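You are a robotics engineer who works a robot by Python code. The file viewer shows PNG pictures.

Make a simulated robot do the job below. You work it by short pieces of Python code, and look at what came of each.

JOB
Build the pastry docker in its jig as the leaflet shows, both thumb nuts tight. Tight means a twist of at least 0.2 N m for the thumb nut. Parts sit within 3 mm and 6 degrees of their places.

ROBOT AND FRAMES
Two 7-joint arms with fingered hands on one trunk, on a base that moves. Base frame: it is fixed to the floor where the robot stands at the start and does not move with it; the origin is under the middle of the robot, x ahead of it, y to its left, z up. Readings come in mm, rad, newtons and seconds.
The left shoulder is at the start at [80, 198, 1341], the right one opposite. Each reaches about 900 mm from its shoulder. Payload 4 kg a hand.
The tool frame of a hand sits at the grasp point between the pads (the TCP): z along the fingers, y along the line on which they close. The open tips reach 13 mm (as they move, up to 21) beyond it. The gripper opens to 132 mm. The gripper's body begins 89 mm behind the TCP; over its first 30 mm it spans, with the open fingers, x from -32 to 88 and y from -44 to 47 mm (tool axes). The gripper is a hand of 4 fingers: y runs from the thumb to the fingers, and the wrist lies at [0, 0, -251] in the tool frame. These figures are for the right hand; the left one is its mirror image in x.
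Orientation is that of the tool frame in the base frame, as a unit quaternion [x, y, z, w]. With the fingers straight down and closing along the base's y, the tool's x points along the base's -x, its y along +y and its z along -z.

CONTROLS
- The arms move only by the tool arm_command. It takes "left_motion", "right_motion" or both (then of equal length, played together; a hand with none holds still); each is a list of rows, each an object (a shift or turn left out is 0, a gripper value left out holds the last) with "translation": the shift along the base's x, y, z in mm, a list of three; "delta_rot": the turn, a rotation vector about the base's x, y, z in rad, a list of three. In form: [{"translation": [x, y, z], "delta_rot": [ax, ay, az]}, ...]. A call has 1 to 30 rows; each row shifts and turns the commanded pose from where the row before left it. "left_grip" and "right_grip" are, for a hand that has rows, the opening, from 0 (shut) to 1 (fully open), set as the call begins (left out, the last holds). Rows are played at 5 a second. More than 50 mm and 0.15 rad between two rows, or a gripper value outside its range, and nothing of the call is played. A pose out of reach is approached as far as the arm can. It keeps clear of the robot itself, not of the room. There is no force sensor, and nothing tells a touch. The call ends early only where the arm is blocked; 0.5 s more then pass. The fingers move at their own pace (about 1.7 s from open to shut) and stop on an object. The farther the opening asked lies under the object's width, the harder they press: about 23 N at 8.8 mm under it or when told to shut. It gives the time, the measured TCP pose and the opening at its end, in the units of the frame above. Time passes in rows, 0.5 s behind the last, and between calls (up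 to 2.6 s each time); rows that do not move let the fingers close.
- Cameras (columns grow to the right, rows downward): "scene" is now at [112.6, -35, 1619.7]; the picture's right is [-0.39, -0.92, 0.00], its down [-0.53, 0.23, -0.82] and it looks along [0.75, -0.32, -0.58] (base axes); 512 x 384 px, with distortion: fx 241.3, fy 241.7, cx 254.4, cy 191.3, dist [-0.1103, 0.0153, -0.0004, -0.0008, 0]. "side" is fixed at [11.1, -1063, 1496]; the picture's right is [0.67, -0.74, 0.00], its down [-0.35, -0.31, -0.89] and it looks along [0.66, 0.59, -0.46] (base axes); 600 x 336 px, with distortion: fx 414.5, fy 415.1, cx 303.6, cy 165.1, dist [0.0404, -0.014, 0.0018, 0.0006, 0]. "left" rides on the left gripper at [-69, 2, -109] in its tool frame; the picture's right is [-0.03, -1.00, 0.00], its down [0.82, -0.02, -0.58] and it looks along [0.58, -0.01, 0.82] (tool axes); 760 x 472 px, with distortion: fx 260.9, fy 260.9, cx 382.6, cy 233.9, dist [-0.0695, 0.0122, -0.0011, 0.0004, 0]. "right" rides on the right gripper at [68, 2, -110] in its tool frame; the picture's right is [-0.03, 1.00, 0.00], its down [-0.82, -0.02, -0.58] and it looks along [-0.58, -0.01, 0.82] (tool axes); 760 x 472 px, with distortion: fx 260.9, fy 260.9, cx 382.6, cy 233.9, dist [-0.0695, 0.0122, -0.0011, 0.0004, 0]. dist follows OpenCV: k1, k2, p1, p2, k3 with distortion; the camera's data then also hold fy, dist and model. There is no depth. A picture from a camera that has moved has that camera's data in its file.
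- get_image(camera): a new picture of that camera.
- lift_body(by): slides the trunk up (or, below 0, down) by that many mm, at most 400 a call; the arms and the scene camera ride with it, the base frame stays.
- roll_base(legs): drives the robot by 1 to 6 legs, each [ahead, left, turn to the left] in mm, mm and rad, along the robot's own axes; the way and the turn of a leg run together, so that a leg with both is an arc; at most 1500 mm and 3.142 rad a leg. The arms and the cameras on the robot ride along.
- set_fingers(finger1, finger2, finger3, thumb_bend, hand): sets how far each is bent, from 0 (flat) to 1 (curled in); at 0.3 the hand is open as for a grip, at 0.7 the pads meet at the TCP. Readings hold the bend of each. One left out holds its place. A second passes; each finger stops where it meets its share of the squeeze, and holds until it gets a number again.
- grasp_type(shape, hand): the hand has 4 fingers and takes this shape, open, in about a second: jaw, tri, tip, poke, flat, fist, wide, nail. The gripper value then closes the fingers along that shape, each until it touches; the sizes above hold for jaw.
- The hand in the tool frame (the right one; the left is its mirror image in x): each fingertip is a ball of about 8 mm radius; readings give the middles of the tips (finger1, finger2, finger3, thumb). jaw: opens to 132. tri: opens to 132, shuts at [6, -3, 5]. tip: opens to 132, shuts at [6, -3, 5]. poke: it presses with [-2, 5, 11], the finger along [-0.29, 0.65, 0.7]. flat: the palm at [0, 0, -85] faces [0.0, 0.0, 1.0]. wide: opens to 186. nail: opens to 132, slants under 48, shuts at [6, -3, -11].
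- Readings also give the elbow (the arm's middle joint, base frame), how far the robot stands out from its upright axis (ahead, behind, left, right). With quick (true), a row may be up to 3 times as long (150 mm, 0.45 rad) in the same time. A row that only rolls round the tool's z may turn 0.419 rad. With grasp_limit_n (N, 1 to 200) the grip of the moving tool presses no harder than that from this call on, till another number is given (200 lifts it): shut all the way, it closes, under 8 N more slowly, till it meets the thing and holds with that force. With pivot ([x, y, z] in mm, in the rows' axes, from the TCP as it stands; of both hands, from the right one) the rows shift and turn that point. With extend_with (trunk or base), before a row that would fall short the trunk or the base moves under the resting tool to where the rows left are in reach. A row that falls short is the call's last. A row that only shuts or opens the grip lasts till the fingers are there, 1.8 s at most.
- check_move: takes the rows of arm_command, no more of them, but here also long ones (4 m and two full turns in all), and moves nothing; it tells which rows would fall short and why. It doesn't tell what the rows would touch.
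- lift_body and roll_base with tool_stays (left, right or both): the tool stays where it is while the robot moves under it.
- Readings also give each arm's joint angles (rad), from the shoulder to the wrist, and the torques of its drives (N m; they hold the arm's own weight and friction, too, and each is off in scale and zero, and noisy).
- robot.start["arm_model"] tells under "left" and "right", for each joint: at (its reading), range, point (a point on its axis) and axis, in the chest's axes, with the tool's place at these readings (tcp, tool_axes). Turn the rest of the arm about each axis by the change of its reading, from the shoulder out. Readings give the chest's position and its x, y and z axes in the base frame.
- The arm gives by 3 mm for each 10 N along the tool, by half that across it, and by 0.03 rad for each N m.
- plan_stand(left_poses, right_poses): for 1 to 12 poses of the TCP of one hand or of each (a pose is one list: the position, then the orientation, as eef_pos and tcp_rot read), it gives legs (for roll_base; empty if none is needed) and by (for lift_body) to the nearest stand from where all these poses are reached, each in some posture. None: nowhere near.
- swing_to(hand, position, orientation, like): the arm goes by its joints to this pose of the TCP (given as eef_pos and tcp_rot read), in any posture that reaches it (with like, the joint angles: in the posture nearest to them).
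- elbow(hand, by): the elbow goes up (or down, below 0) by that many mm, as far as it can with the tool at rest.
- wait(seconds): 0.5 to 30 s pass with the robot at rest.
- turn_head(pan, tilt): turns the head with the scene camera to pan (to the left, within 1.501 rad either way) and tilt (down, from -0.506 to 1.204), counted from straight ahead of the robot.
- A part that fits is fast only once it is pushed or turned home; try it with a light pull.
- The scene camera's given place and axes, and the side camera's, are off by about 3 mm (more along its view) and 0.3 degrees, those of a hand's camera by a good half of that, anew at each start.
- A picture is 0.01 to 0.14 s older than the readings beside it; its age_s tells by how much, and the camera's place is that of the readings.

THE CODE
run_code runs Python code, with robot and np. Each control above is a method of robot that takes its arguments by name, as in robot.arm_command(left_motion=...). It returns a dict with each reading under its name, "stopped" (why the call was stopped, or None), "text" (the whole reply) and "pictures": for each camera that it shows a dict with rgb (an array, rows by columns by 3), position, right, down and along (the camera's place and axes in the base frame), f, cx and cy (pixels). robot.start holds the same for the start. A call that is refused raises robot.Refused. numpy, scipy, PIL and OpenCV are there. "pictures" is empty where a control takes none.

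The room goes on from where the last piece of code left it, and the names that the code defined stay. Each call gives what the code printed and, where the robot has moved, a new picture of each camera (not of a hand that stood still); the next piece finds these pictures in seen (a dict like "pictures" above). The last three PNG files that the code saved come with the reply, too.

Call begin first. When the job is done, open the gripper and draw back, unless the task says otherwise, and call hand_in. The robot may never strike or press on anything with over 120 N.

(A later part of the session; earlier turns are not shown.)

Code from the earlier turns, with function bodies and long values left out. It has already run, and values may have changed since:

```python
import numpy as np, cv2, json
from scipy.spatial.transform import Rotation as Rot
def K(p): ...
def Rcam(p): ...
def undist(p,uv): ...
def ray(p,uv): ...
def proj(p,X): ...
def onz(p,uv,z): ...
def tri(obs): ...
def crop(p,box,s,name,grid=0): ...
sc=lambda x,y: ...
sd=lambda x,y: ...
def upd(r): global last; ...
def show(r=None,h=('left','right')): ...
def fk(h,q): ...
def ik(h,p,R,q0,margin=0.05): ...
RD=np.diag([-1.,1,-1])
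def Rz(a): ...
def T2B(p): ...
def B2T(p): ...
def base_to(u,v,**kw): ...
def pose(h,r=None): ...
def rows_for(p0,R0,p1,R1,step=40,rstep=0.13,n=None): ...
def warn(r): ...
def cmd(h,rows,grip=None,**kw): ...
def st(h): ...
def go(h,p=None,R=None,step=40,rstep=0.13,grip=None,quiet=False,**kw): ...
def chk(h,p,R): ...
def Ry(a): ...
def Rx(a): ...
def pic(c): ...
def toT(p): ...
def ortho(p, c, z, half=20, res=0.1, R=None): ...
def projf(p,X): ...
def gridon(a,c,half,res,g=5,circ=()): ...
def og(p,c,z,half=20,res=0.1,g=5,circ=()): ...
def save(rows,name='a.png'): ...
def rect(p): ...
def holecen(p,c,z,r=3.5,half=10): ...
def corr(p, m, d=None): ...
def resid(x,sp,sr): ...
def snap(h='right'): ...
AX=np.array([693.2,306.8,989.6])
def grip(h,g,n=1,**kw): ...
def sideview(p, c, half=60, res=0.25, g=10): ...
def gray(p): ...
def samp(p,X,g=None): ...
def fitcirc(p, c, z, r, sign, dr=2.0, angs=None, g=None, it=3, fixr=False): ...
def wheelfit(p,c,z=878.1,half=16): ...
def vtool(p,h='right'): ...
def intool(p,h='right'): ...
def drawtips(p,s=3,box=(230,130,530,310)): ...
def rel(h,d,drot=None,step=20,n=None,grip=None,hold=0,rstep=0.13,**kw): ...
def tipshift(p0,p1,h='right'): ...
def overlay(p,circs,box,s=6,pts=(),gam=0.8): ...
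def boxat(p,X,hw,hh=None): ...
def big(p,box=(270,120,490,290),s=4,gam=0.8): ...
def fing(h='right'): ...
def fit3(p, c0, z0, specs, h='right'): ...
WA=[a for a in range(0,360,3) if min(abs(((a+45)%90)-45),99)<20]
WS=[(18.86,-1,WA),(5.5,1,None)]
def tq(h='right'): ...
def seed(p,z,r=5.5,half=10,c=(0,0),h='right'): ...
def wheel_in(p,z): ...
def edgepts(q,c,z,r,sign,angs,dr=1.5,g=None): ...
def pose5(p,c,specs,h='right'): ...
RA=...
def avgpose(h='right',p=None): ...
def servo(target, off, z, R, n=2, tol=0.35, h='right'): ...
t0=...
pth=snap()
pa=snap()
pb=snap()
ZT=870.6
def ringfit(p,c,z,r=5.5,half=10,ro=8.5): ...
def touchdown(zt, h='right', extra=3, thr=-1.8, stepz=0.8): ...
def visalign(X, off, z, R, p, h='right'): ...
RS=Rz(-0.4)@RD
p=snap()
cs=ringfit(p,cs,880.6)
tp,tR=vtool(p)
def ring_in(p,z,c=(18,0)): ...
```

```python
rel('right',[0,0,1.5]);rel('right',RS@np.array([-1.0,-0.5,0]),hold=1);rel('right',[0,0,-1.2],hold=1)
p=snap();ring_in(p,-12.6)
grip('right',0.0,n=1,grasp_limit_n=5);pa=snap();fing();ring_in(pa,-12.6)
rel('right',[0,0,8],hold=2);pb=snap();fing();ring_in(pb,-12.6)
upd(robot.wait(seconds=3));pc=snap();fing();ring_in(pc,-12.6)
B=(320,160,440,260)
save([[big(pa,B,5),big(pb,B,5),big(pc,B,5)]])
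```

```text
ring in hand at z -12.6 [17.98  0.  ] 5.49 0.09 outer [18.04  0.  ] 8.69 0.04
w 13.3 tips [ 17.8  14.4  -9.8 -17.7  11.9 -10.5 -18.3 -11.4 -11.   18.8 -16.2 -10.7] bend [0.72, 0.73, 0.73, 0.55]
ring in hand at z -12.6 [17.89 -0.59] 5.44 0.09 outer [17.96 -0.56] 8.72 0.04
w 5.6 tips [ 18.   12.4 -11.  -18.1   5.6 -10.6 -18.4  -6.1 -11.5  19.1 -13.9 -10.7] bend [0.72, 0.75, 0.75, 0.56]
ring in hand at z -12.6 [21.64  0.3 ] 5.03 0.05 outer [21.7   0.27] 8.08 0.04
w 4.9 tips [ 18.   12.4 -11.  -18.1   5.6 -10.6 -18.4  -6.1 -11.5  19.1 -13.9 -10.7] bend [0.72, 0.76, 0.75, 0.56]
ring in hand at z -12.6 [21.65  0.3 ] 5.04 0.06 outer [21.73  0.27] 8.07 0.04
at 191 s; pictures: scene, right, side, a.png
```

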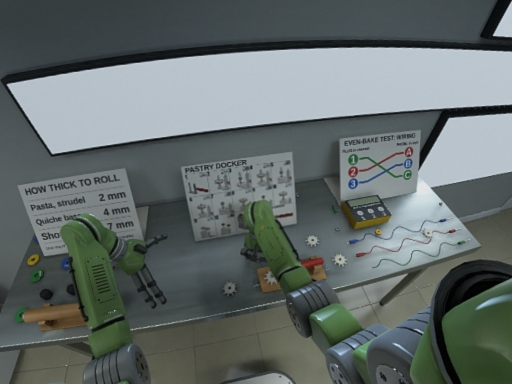

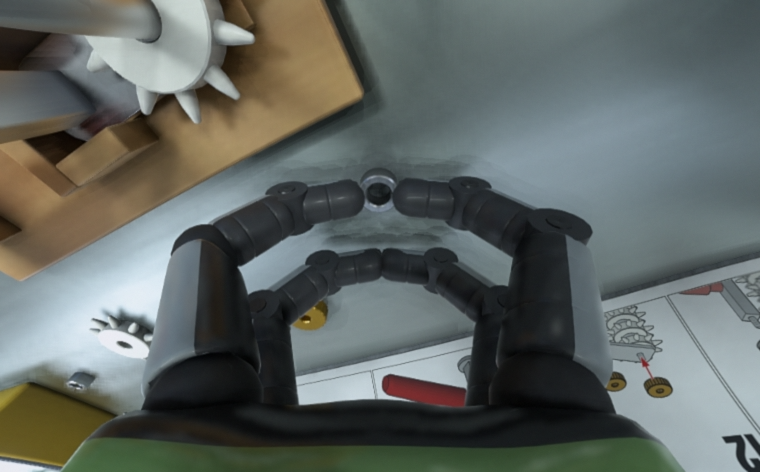

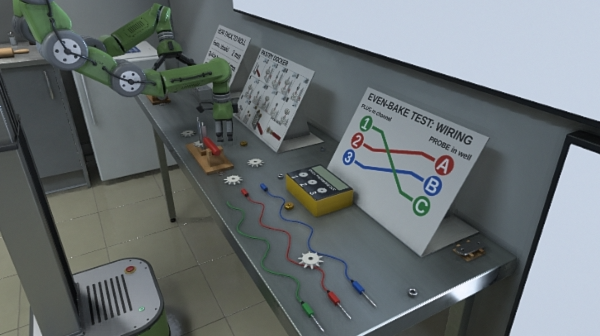

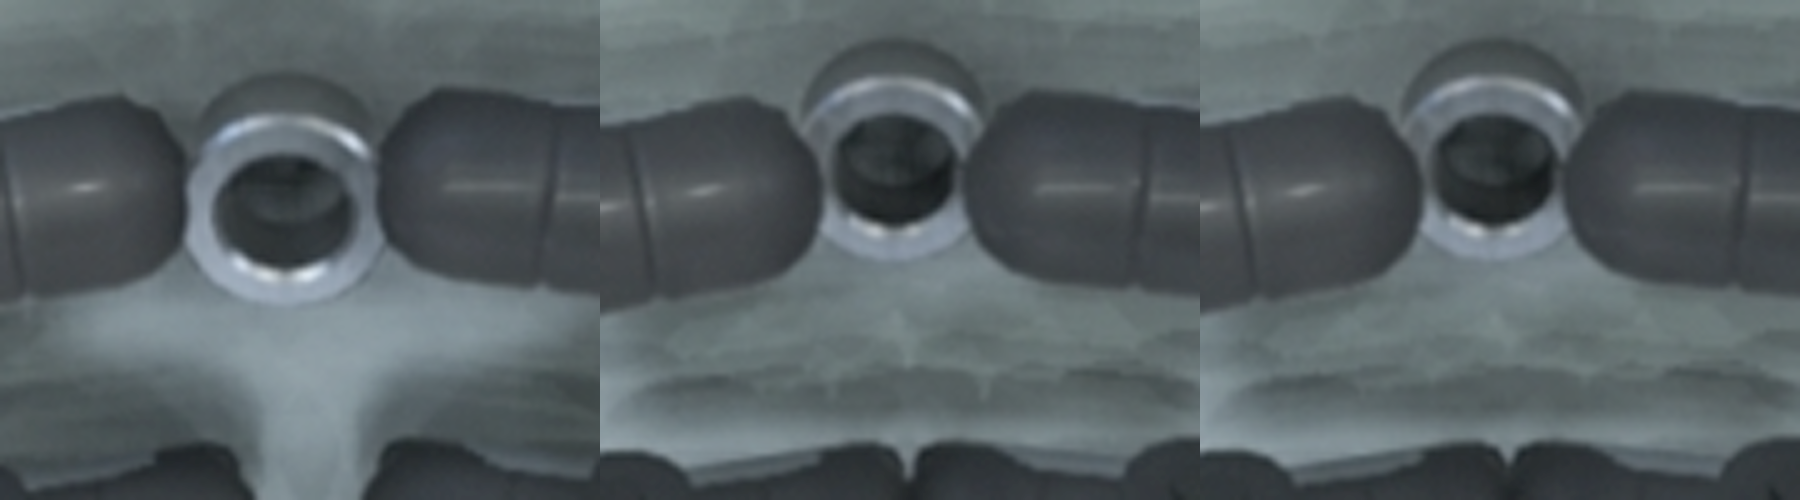

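```python
grip('right',0.2,n=3);fing()
p=snap();cs=ringfit(p,cs,880.6)
visalign(cs,(18,0,0),872,RS,p)
touchdown(868);rel('right',[0,0,0.6])
p=snap();c_=ring_in(p,-12.6)
if np.abs(c_-[18,0]).max()>0.5:
    rel('right',[0,0,1.5]);rel('right',RS@np.r_[c_-[18,0],0],hold=1);rel('right',[0,0,-1.5],hold=1);p=snap();c_=ring_in(p,-12.6)
grip('right',0.0,n=1,grasp_limit_n=5);fing()
for k in range(3):
    upd(robot.wait(seconds=1));fing()
pa=snap();ring_in(pa,-12.6);print(tq())
rel('right',[0,0,4],hold=2);pb=snap();fing();ring_in(pb,-12.6)
save([[big(p,B,5),big(pa,B,5),big(pb,B,5)]])
```

```text
w 25.7 tips [ 17.5  22.  -10.8 -17.5  20.6 -10.8 -18.8 -21.7 -10.8  19.4 -21.4 -11.4] bend [0.67, 0.67, 0.67, 0.51]
ring [772.88 340.19] 5.44 0.1 outer [772.77 340.2 ] 8.51 0.05 score 0.9
touch after 5 steps, torque -2.77 z 867.4
ring in hand at z -12.6 [17.47  0.53] 5.55 0.13 outer [17.46  0.51] 8.73 0.03
ring in hand at z -12.6 [18.08 -0.36] 5.49 0.09 outer [18.16 -0.36] 8.69 0.04
w 15.5 tips [ 18.6  15.1 -11.3 -18.3  13.2 -10.5 -17.7 -14.4 -11.4  19.5 -16.6 -10.9] bend [0.71, 0.72, 0.72, 0.56]
w 7.2 tips [ 18.   14.2 -11.1 -18.3   6.6 -10.6 -17.9  -5.4 -10.7  19.4 -15.8 -11.1] bend [0.72, 0.76, 0.75, 0.56]
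w 7.2 tips [ 18.   14.2 -11.1 -18.3   6.6 -10.6 -17.9  -5.4 -10.7  19.4 -15.8 -11.1] bend [0.72, 0.76, 0.75, 0.56]
w 7.2 tips [ 18.   14.2 -11.1 -18.3   6.6 -10.6 -17.9  -5.4 -10.7  19.4 -15.8 -11.1] bend [0.72, 0.76, 0.75, 0.56]
ring in hand at z -12.6 [17.93 -0.23] 5.46 0.09 outer [17.97 -0.12] 8.76 0.03
[ 0.25 12.31 12.14  4.97 -0.07 -0.06  0.08]
w 7.1 tips [ 18.   14.2 -11.1 -18.3   6.6 -10.6 -17.9  -5.4 -10.7  19.4 -15.8 -11.1] bend [0.72, 0.76, 0.75, 0.56]
ring in hand at z -12.6 [17.94 -0.25] 5.47 0.1 outer [17.98 -0.14] 8.73 0.03
at 203 s; pictures: scene, right, side, a.png
```

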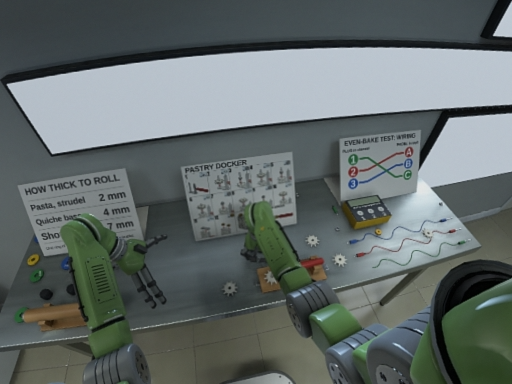

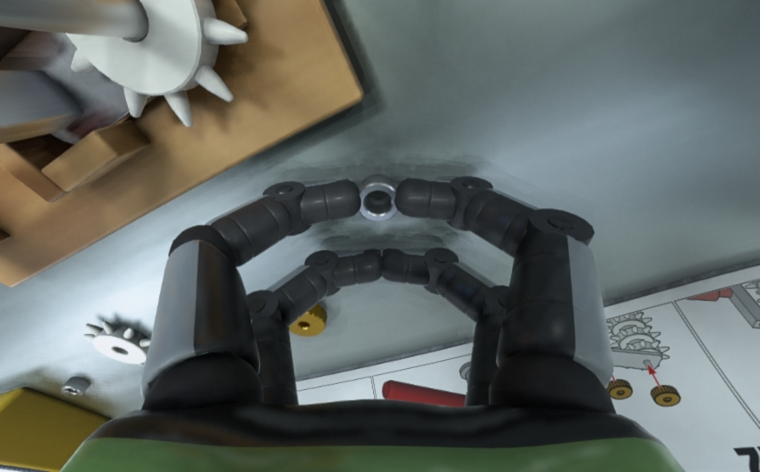

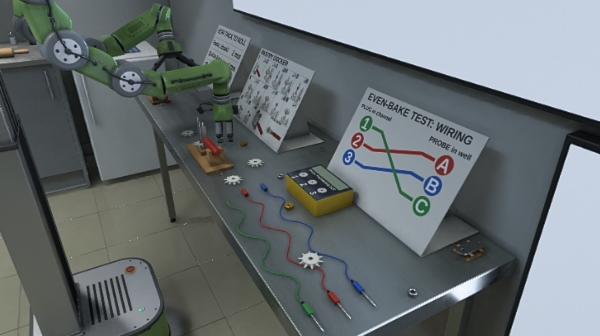

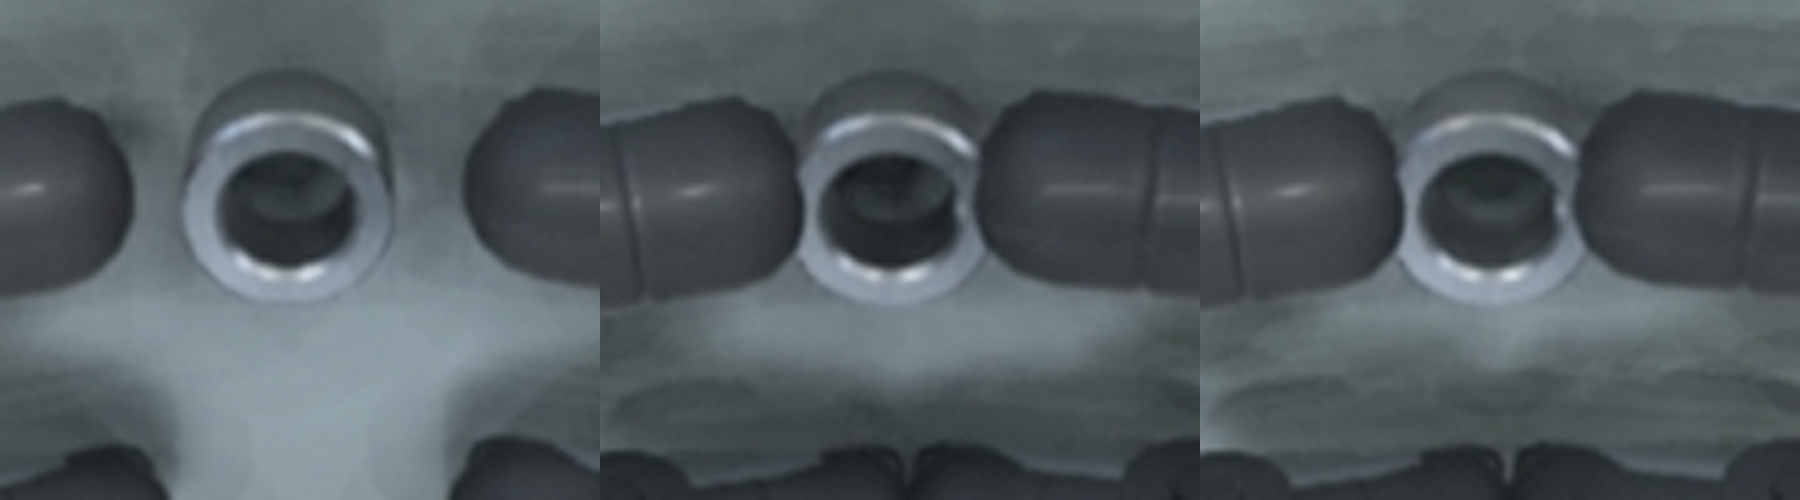

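```python
rel('right',[0,0,20],step=8,hold=1);p=snap();ring_in(p,-12.6)
rel('right',[0,0,115],step=15,hold=1);p=snap();ring_in(p,-12.6)
RB=Rz(1.22)@RD
tgt=AX[:2]-(RB@np.array([18,0,0]))[:2]
go('right',[*tgt,1005],RB,step=15,rstep=0.1)
p=servo(AX,(17.95,-0.2,-3),992,RB);c_=ring_in(p,-12.6);a=big(p,(300,140,460,280),5)
save([[a,og(p,AX,AX[2],14,0.04,g=2,circ=[(AX[0],AX[1],2.5)])]])
```

```text
ring in hand at z -12.6 [17.99 -0.22] 5.52 0.09 outer [18.03 -0.13] 8.68 0.04
ring in hand at z -12.6 [18.33 -0.1 ] 5.84 0.03 outer [17.66 -0.1 ] 8.98 0.04
right T [ 701.28  322.43 1005.7 ] z [ 0.    0.01 -1.  ] y [-0.94  0.34  0.  ] w 7.1 q [-0.18, -0.49, 1.405, 0.927, 2.29, 2.323, -0.335] chest 1433.4
servo err [0.76 0.13] z 992.3
ring in hand at z -12.6 [19.26 -0.17] 6.58 0.07 outer [19.18 -0.11] 7.76 0.08
at 211 s; pictures: scene, right, side, a.png
```

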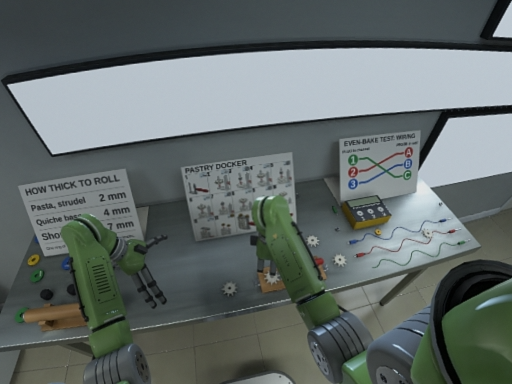

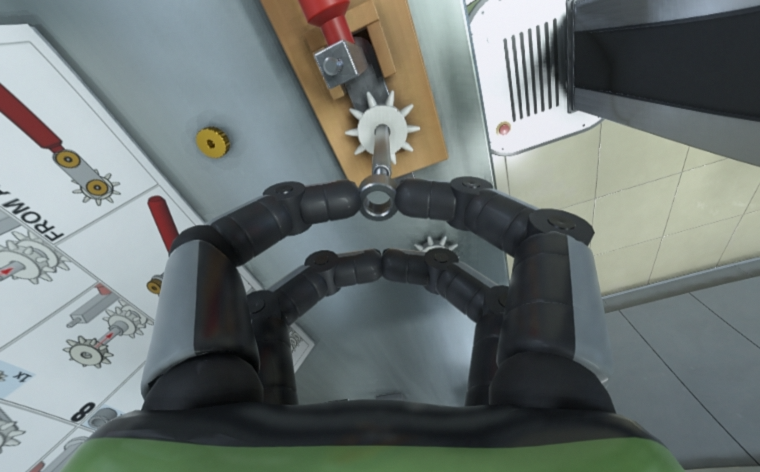

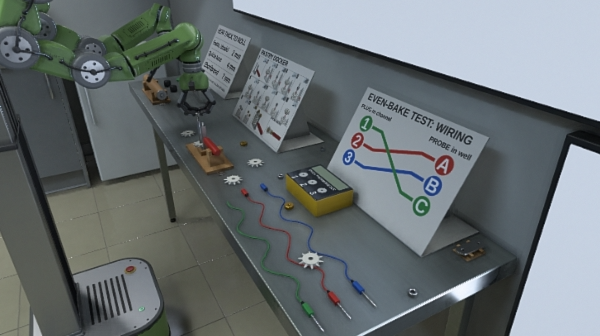

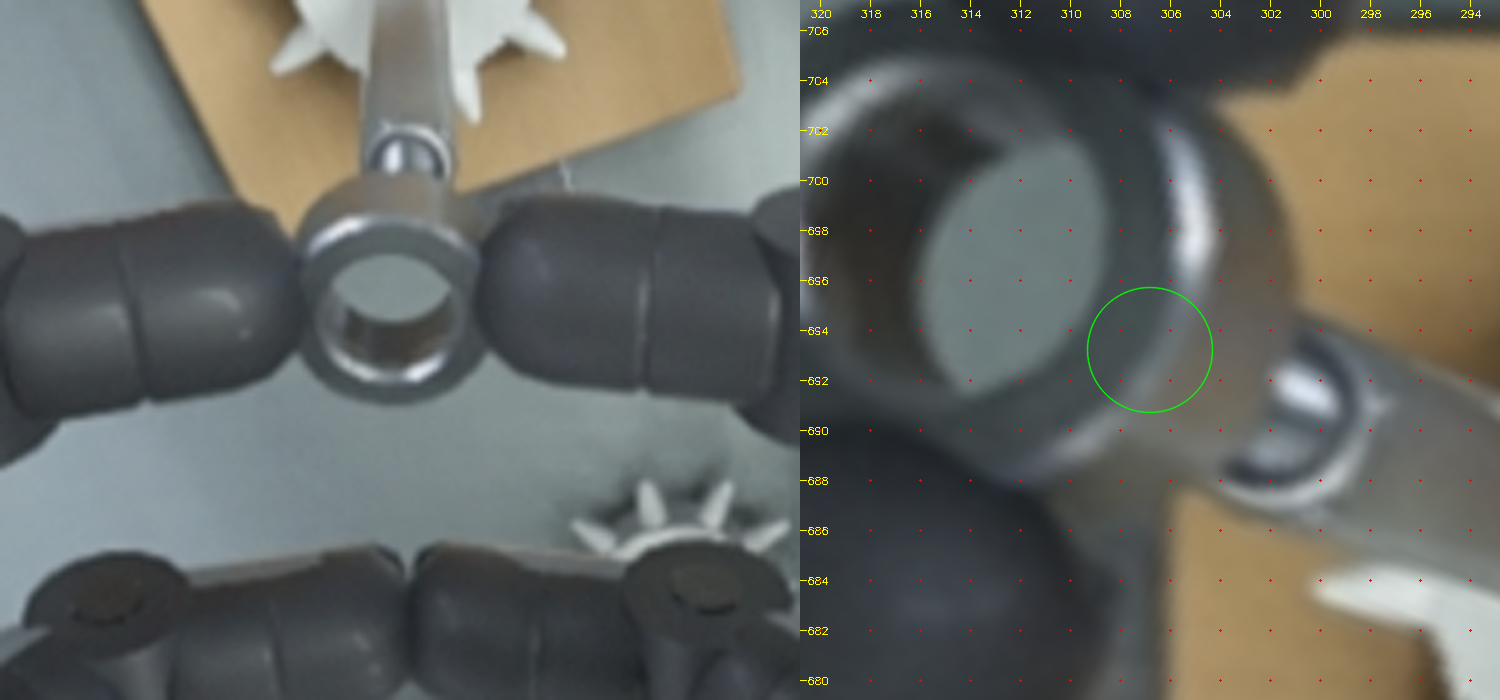

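```python
rel('right',RB@np.array([0,0.7,0])+[0,0,-13],step=3,hold=1);p=snap();st('right')
q=intool(p);tp,tR=avgpose('right',p);zs=tp[2]-AX[2]
save([[overlay(q,[(17.95,-0.2,-12.6,5.5),(17.95,-0.2,zs,2.5),(17.95,-0.2,zs+15,4)],(340,165,420,235),12)]])
```

```text
right T [699.84 324.28 980.  ] z [-0. -0. -1.] y [-0.94  0.34  0.  ] w 7.1 q [-0.188, -0.468, 1.312, 0.963, 2.314, 2.276, -0.297] chest 1430.2
at 212 s; pictures: scene, right, side, a.png
```

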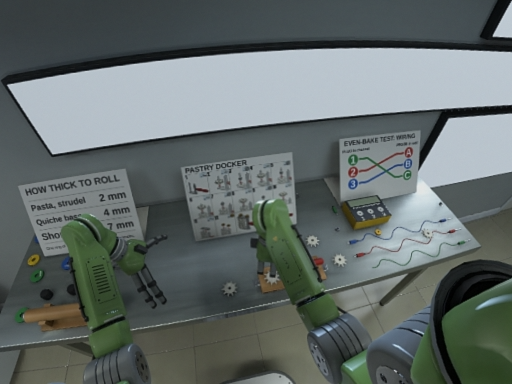

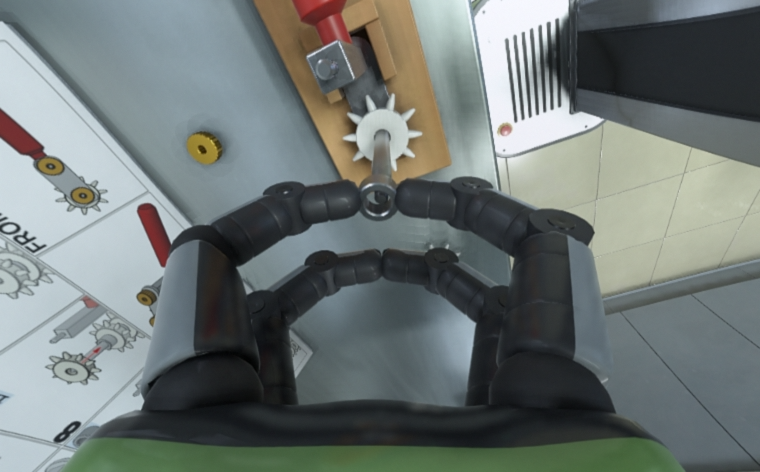

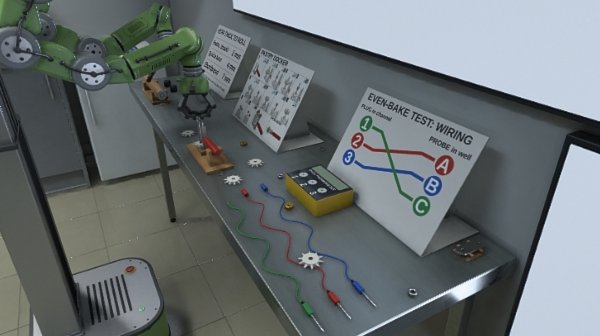

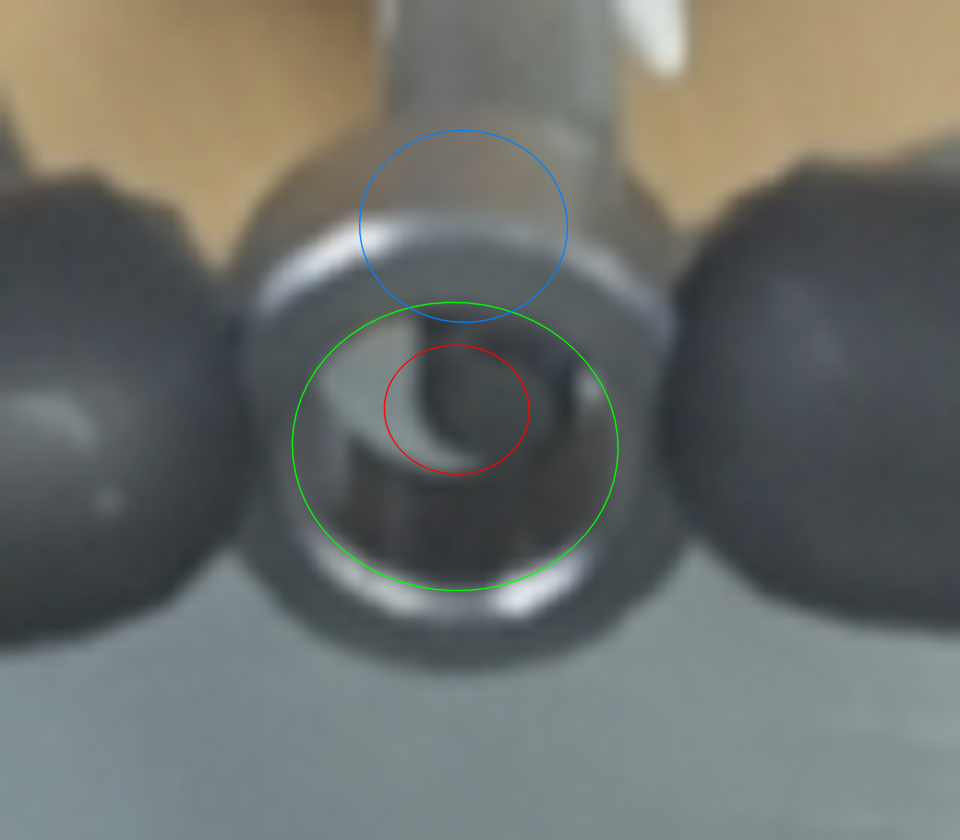

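```python
rel('right',RB@np.array([0.4,1.3,0]),hold=1);ims=[];t0=tq()
def axview(p,c,zt):
    q=intool(p);tp,tR=avgpose('right',p);zs=tp[2]-AX[2]
    return overlay(q,[(*c,zt,5.5),(*c,zs,2.5),(*c,zs+15,4.5)],(335,160,425,270),5)
ims.append(axview(snap(),(17.95,-0.2),-12.6))
for z in [964,945,925]:
    tp,tR=avgpose()
    rel('right',[0,0,z-tp[2]],step=4,hold=1);p=snap();dt=tq()-t0;t0=tq()
    print(z,p['tp'],dt);ims.append(axview(p,(17.95,-0.2),-12.6))
    if dt[1:4].sum()<-3: break
save([ims])
```

```text
964 [696.63 325.14 962.4 ] [ 0.17 -0.34 -0.32  0.49  0.1   0.01  0.02]
945 [697.97 323.26 944.5 ] [-0.02  0.52  0.3  -0.3   0.06 -0.1   0.03]
925 [695.58 324.48 925.5 ] [-0.57 -0.79 -0.33 -0.38  0.21  0.33 -0.01]
at 217 s; pictures: scene, right, side, a.png
```

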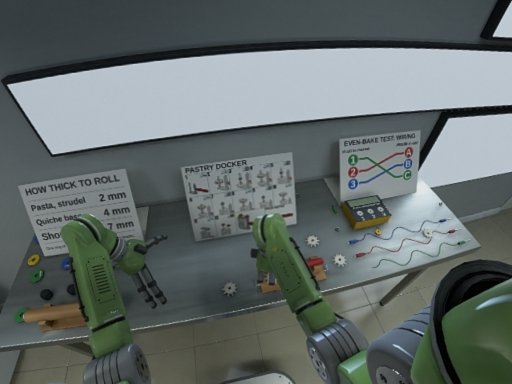

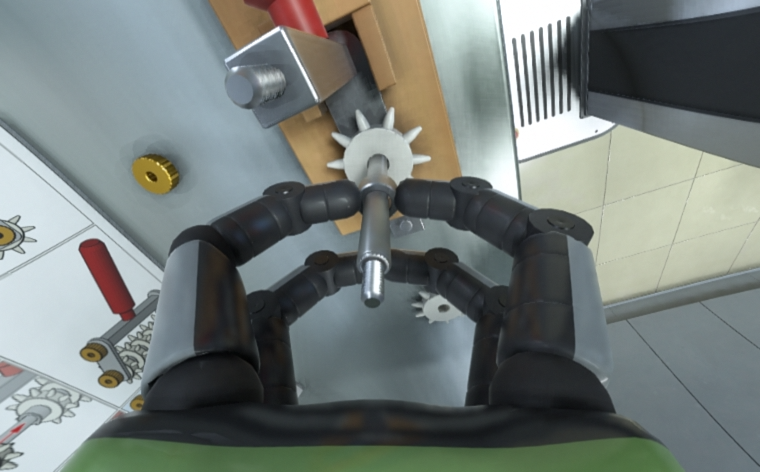

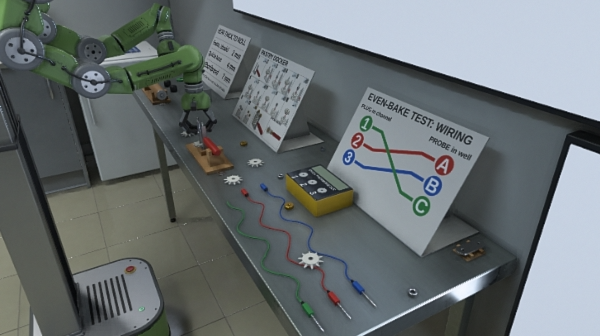

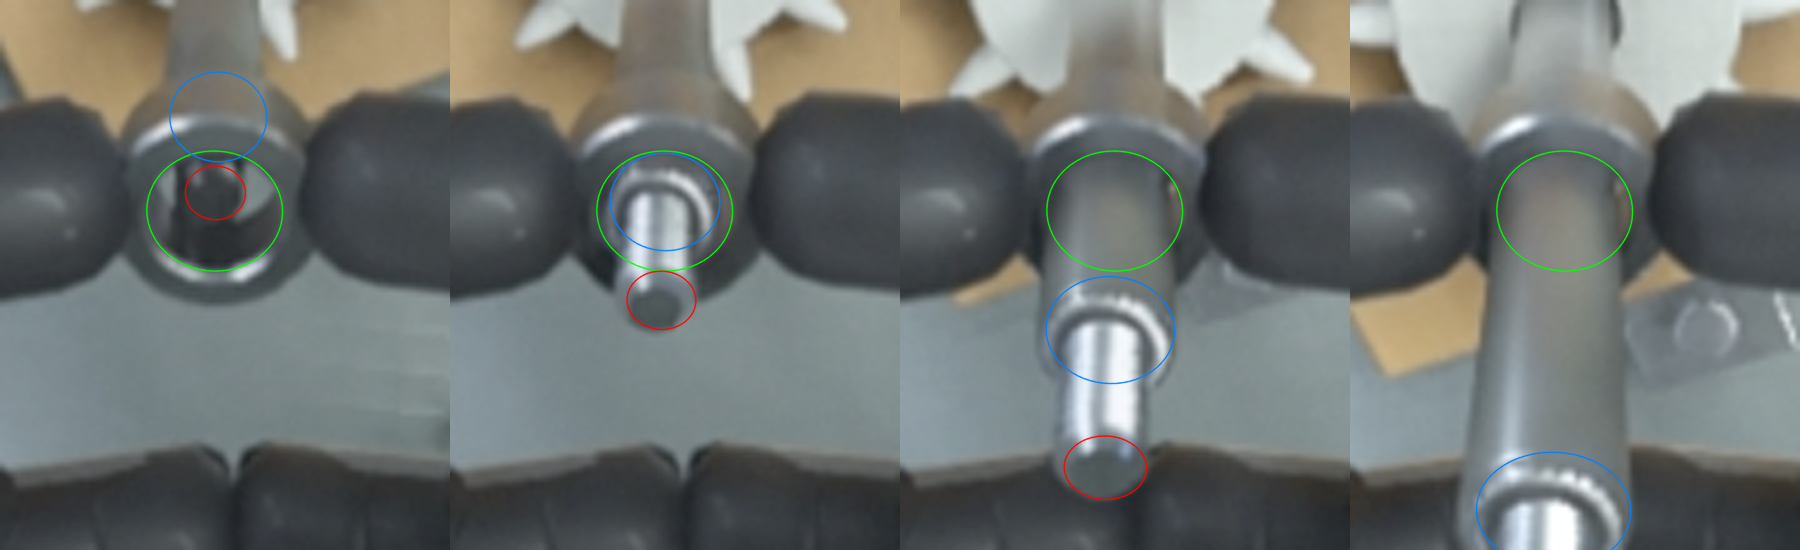

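```python
rel('right',RB@np.array([0,-0.5,0])+[0,0,-13],step=3,hold=1);print(tq()-t0);pclose=snap();st('right')
grip('right',0.2,n=3);pa=snap();fing()
rel('right',[0,0,95],step=12,hold=1);pb=snap();st('right')
pl=snap('left')
save([[big(pa,(290,110,470,260),4),big(pb,(290,60,470,210),4),overlay(pl,[],boxat(pl,[693,307,920],32,37),8,gam=0.8)[np.clip(np.arange(600),0,591)]]])
```

```text
[ 0.24  0.82 -0.46 -0.59 -0.18 -0.05 -0.09]
right T [697.68 322.85 912.  ] z [-0. -0. -1.] y [-0.94  0.34  0.  ] w 6.0 q [-0.188, -0.403, 1.103, 0.974, 2.445, 2.058, -0.164] chest 1430.2
w 26.7 tips [ 18.1  20.9 -11.3 -17.8  20.5 -11.6 -18.2 -20.9 -11.5  18.  -22.4 -10.7] bend [0.67, 0.68, 0.67, 0.51]
right T [ 696.17  323.31 1008.6 ] z [-0. -0. -1.] y [-0.94  0.34 -0.  ] w 26.8 q [-0.188, -0.487, 1.377, 0.995, 2.224, 2.407, -0.387] chest 1427.2
at 222 s; pictures: scene, right, side, a.png
```

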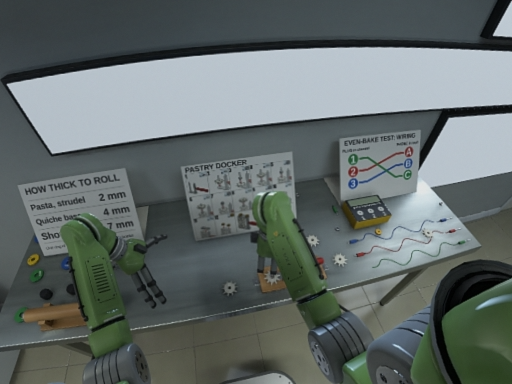

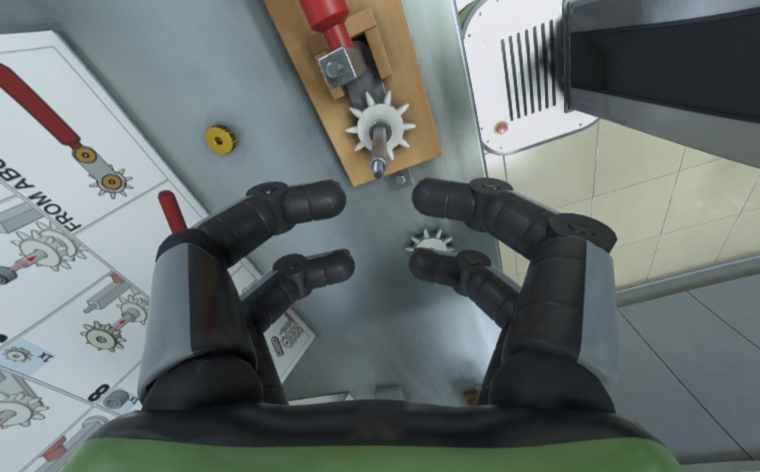

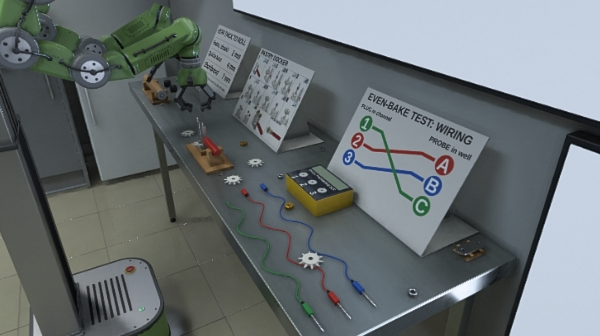

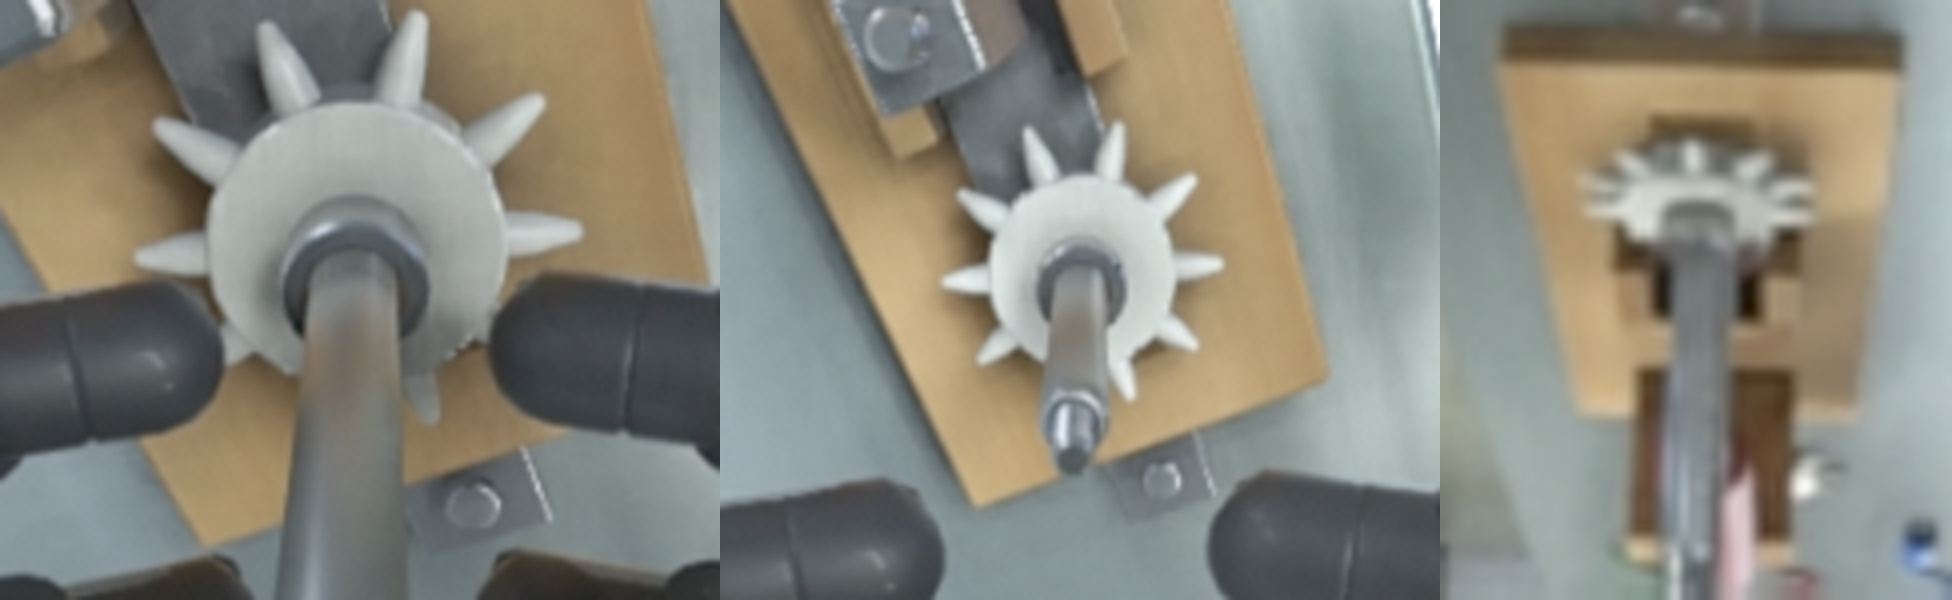

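```python
def spikephase(p,c,z=878.4):
    a=np.radians(np.arange(0,360,1.));X=np.stack([np.stack([c[0]+r*np.cos(a),c[1]+r*np.sin(a),0*a+z-4],-1) for r in (24,25.5,27)])
    sg=samp(p,X).mean(0);return np.degrees(np.angle(np.sum((sg-sg.mean())*np.exp(1j*10*a))))/10
def hover_wheel(c,yaw0=0,zs=1008,half=14):
    go('right',[*c,zs],Rz(yaw0)@RD,step=30,grip=0.35,quiet=True)
    go('right',[*c,915],None,step=20,quiet=True);rel('right',[0,0,0],hold=1)
    p=snap();c,ph=wheelfit(p,c,878.4,half);ph=spikephase(p,c)
    yaw=np.radians(ph+36*np.round((np.degrees(yaw0)-ph)/36));R=Rz(yaw)@RD
    visalign(c,(0,0,0),888,R,p);p=snap();c,ph=wheelfit(p,c,878.4,8);fing()
    print('yaw',np.degrees(yaw).round(1),'phase',spikephase(p,c).round(1))
    return c,R,p
def down_wheel(c,R,p):
    visalign(c,(0,0,0),874,R,p);p=snap();w=wheel_in(p,-4.5)[0];print('in tool',w)
    rel('right',R@np.r_[w[:2],0],hold=1)
    touchdown(868);rel('right',[0,0,0.5]);p=snap();print('in tool',wheel_in(p,-10.6)[0]);return p
def close_lift_wheel(f=5):
    grip('right',0.0,n=1,grasp_limit_n=f);upd(robot.wait(seconds=2));pa=snap();fing();print(wheel_in(pa,-10.6)[0])
    rel('right',[0,0,12],step=4,hold=2);pb=snap();fing();print(pose5(pb,wheel_in(pb,-10)[0],WS))
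    upd(robot.wait(seconds=2));pc=snap();w=pose5(pc,wheel_in(pc,-10)[0],WS);print(w)
    return w,pa,pc
c,R,p=hover_wheel((689,451))
p=down_wheel(c,R,p)
w,pa,pc=close_lift_wheel()
save([[big(p,s=3),big(pa,s=3),big(pc,s=3)]])
```

```text
hole [690.06 458.2 ] 5.51 0.06 rim [689.98 458.19] 18.72 0.1 spike at 13.2 score 0.91
hole [691.36 457.99] 5.64 0.1 rim [691.18 457.97] 18.82 0.09 spike at 13.3 score 0.92
w 47.6 tips [ 18.2  31.  -11.5 -18.2  30.3 -10.7 -18.4 -30.5 -10.9  18.6 -30.9 -11.2] bend [0.6, 0.6, 0.6, 0.43]
yaw 13.3 phase 13.4
in tool [ 0.3   0.84 -4.16]
touch after 4 steps, torque -4.56 z 868.1
in tool [  0.55  -1.14 -11.07]
w 29.8 tips [ 18.9  20.7 -10.7 -17.9  22.5 -11.  -18.3 -23.7 -11.3  18.8 -23.8 -10.3] bend [0.68, 0.67, 0.66, 0.49]
[  0.33  -0.78 -11.86]
w 29.2 tips [ 18.   20.  -11.7 -17.9  20.9 -11.8 -18.1 -22.2 -11.6  18.3 -23.4 -12. ] bend [0.69, 0.68, 0.67, 0.49]
(array([-0.1 , -0.85, -9.05]), array([-0.34, -0.28]), 0.052)
(array([-0.1 , -0.87, -9.04]), array([-0.39, -0.25]), 0.055)
at 239 s; pictures: scene, right, side, a.png
```

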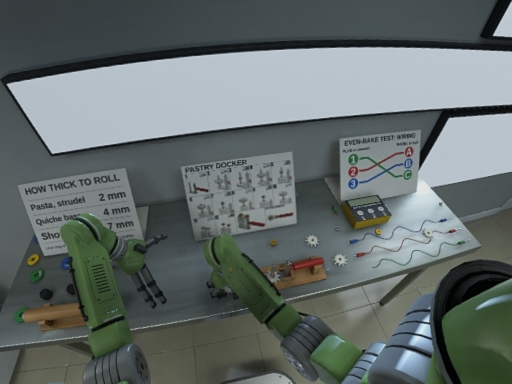

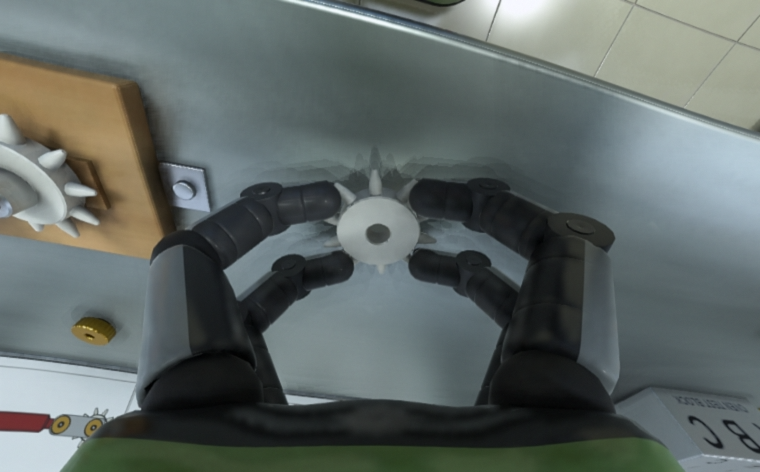

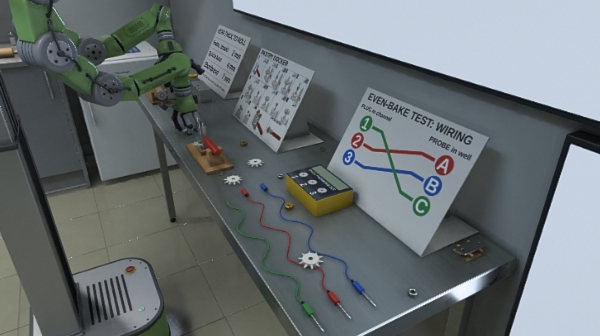

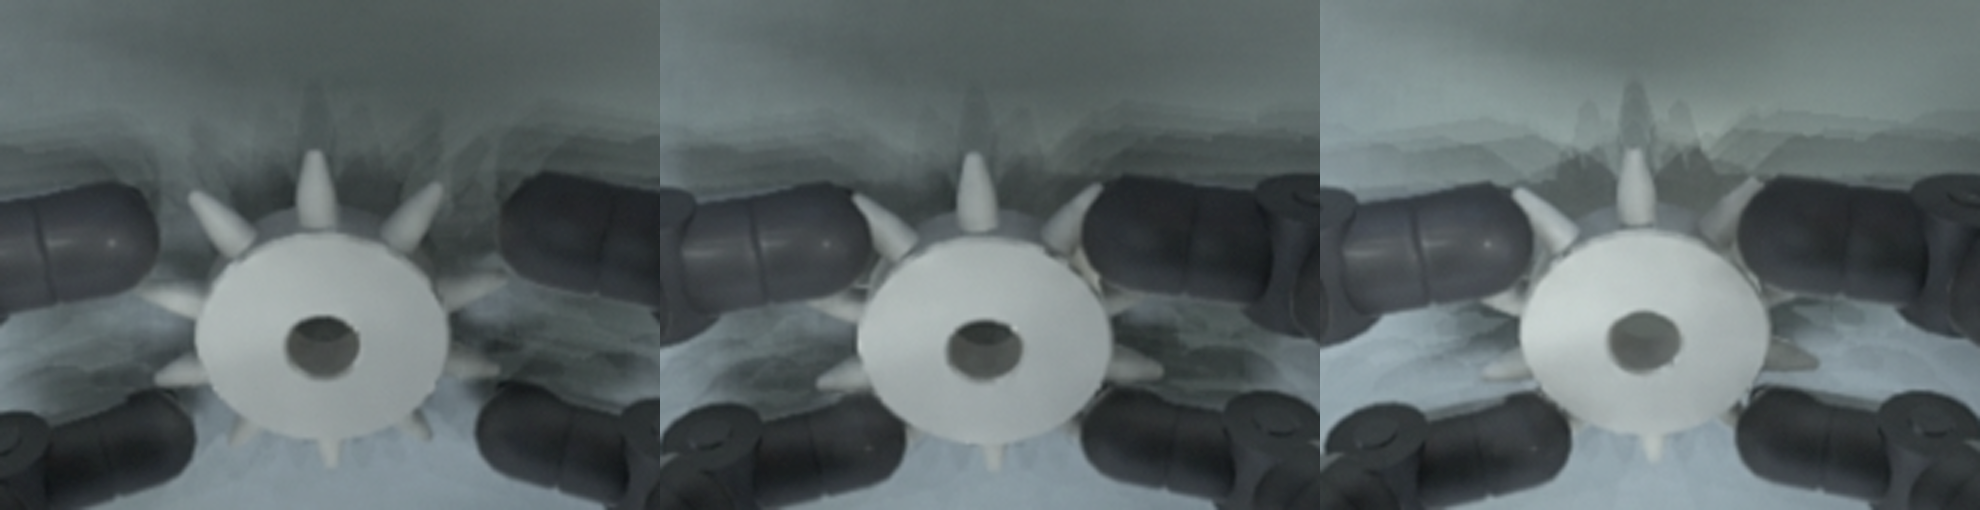

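```python
def wheel_over(w):
    tp,_=pose('right')
    if tp[2]<1000:
        rel('right',[0,0,1012-tp[2]],step=12,hold=1)
    p=snap();w=pose5(p,wheel_in(p,w[0][2])[0],WS);print(w)
    go('right',[694,308,1012],RA,step=15,rstep=0.1,quiet=True)
    p=snap();w=pose5(p,fit3(p,w[0][:2],w[0][2],WS[:1])[0],WS[:1]);print(w)
    p=servo(AX,(w[0][0],w[0][1],-3),996,RA)
    rel('right',[0,0,-14],step=3,hold=1);p=snap();w=pose5(p,fit3(p,w[0][:2],w[0][2],WS[:1])[0],WS[:1]);print(w);st('right')
    save([[boreview(p,w[0])]]);return w
def boreview(p,c,s=12):
    q=intool(p);tp,tR=avgpose('right',p);zs=tp[2]-AX[2]
    print('px per mm',round(s*np.linalg.norm(np.diff(projf(q,[[c[0],c[1],zs],[c[0],c[1]+1,zs]]),axis=0)),1),'(tool +y = right, +x = up)')
    return overlay(q,[(*c,5.5),(c[0],c[1],zs,2.6)],boxat(q,c,32,28),s,gam=0.65)
w=wheel_over(w)
```

```text
(array([-0.74, -0.93, -8.08]), array([-1.59,  0.61]), 0.099)
(array([-1.21, -0.92, -7.39]), array([-2.55,  0.06]), 0.054)
servo err [ 0.3  -0.71] z 995.4
(array([-1.23, -0.83, -7.37]), array([-2.45, -0.54]), 0.058)
right T [692.92 308.28 982.6 ] z [-0.  0. -1.] y [ 1. -0. -0.] w 29.0 q [-0.147, -0.312, 0.922, 1.337, 2.129, 2.538, 2.267] chest 1433.3
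px per mm 25.8 (tool +y = right, +x = up)
at 251 s; pictures: scene, right, side, a.png
```

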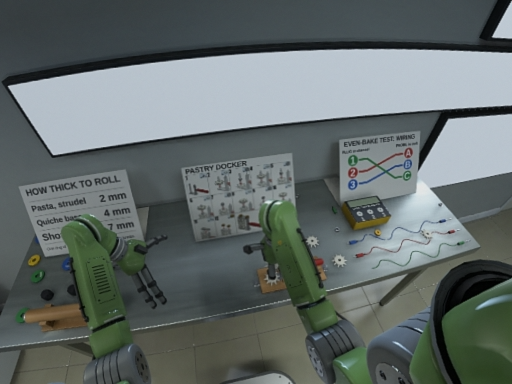

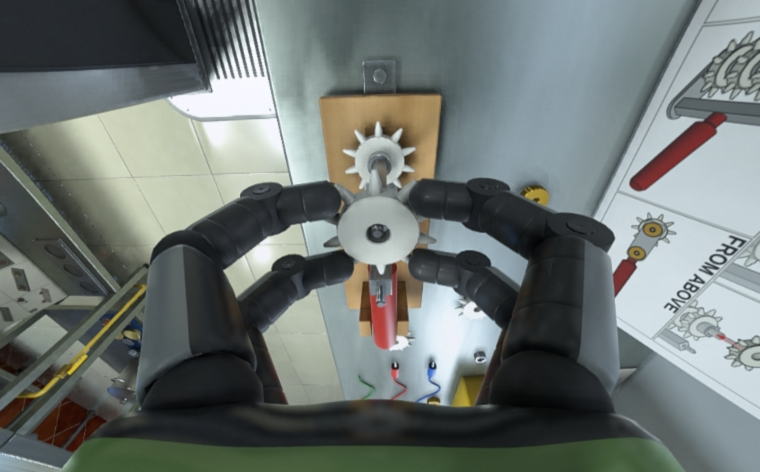

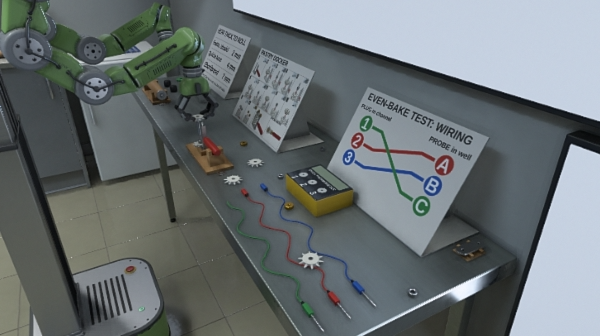

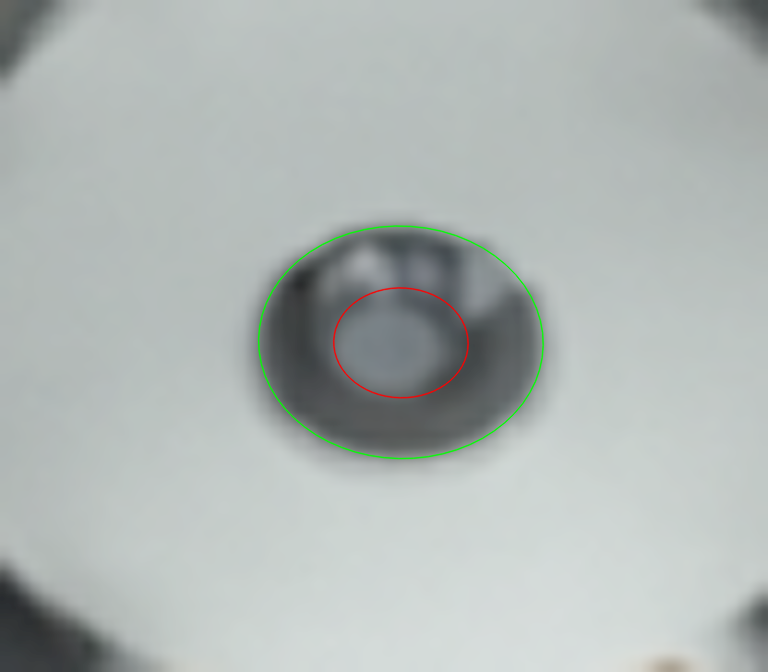

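```python
def slide_release(R,dxy,zend,gopen,zup=1008):
    rel('right',R@np.r_[dxy,0],hold=1);t0=tq();ims=[]
    zl=[z for z in (966,945,925) if z>zend+6]+[zend]
    for z in zl:
        tp,tR=avgpose();rel('right',[0,0,z-tp[2]],step=4,hold=1);p=snap();dt=tq()-t0;t0=tq()
        print(z,p['tp'],dt[1:4],p['w'])
        if dt[1:4].sum()<-4 and z!=zend:
            print('resistance');save([[big(p)]]);return False
    ims.append(big(p,(290,130,470,290),3))
    grip('right',gopen,n=4);pa=snap();ims.append(big(pa,(290,130,470,290),3))
    tp,_=pose('right');rel('right',[0,0,zup-tp[2]],step=12,hold=1);pb=snap();st('right');ims.append(big(pb,(290,70,470,230),3))
    pl=snap('left');ims.append(overlay(pl,[],boxat(pl,[693,307,930],23,30),8,gam=0.8))
    save([ims]);return True
slide_release(RA,(0,-0.5),910,0.36)
```

```text
966 [693.52 307.74 966.6 ] [-0.82  0.25  0.12] 29.0
945 [693.35 307.27 944.9 ] [ 1.1  -0.3  -0.45] 28.3
925 [693.09 309.71 924.3 ] [-1.01 -0.7   0.12] 28.3
910 [693.07 307.49 912.2 ] [ 0.72  0.   -0.14] 28.3
right T [ 693.36  307.58 1006.2 ] z [ 0.  0. -1.] y [ 1. -0.  0.] w 48.6 q [-0.147, -0.335, 1.012, 1.335, 2.005, 2.688, 2.142] chest 1426.3
at 261 s; pictures: scene, right, side, a.png
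```

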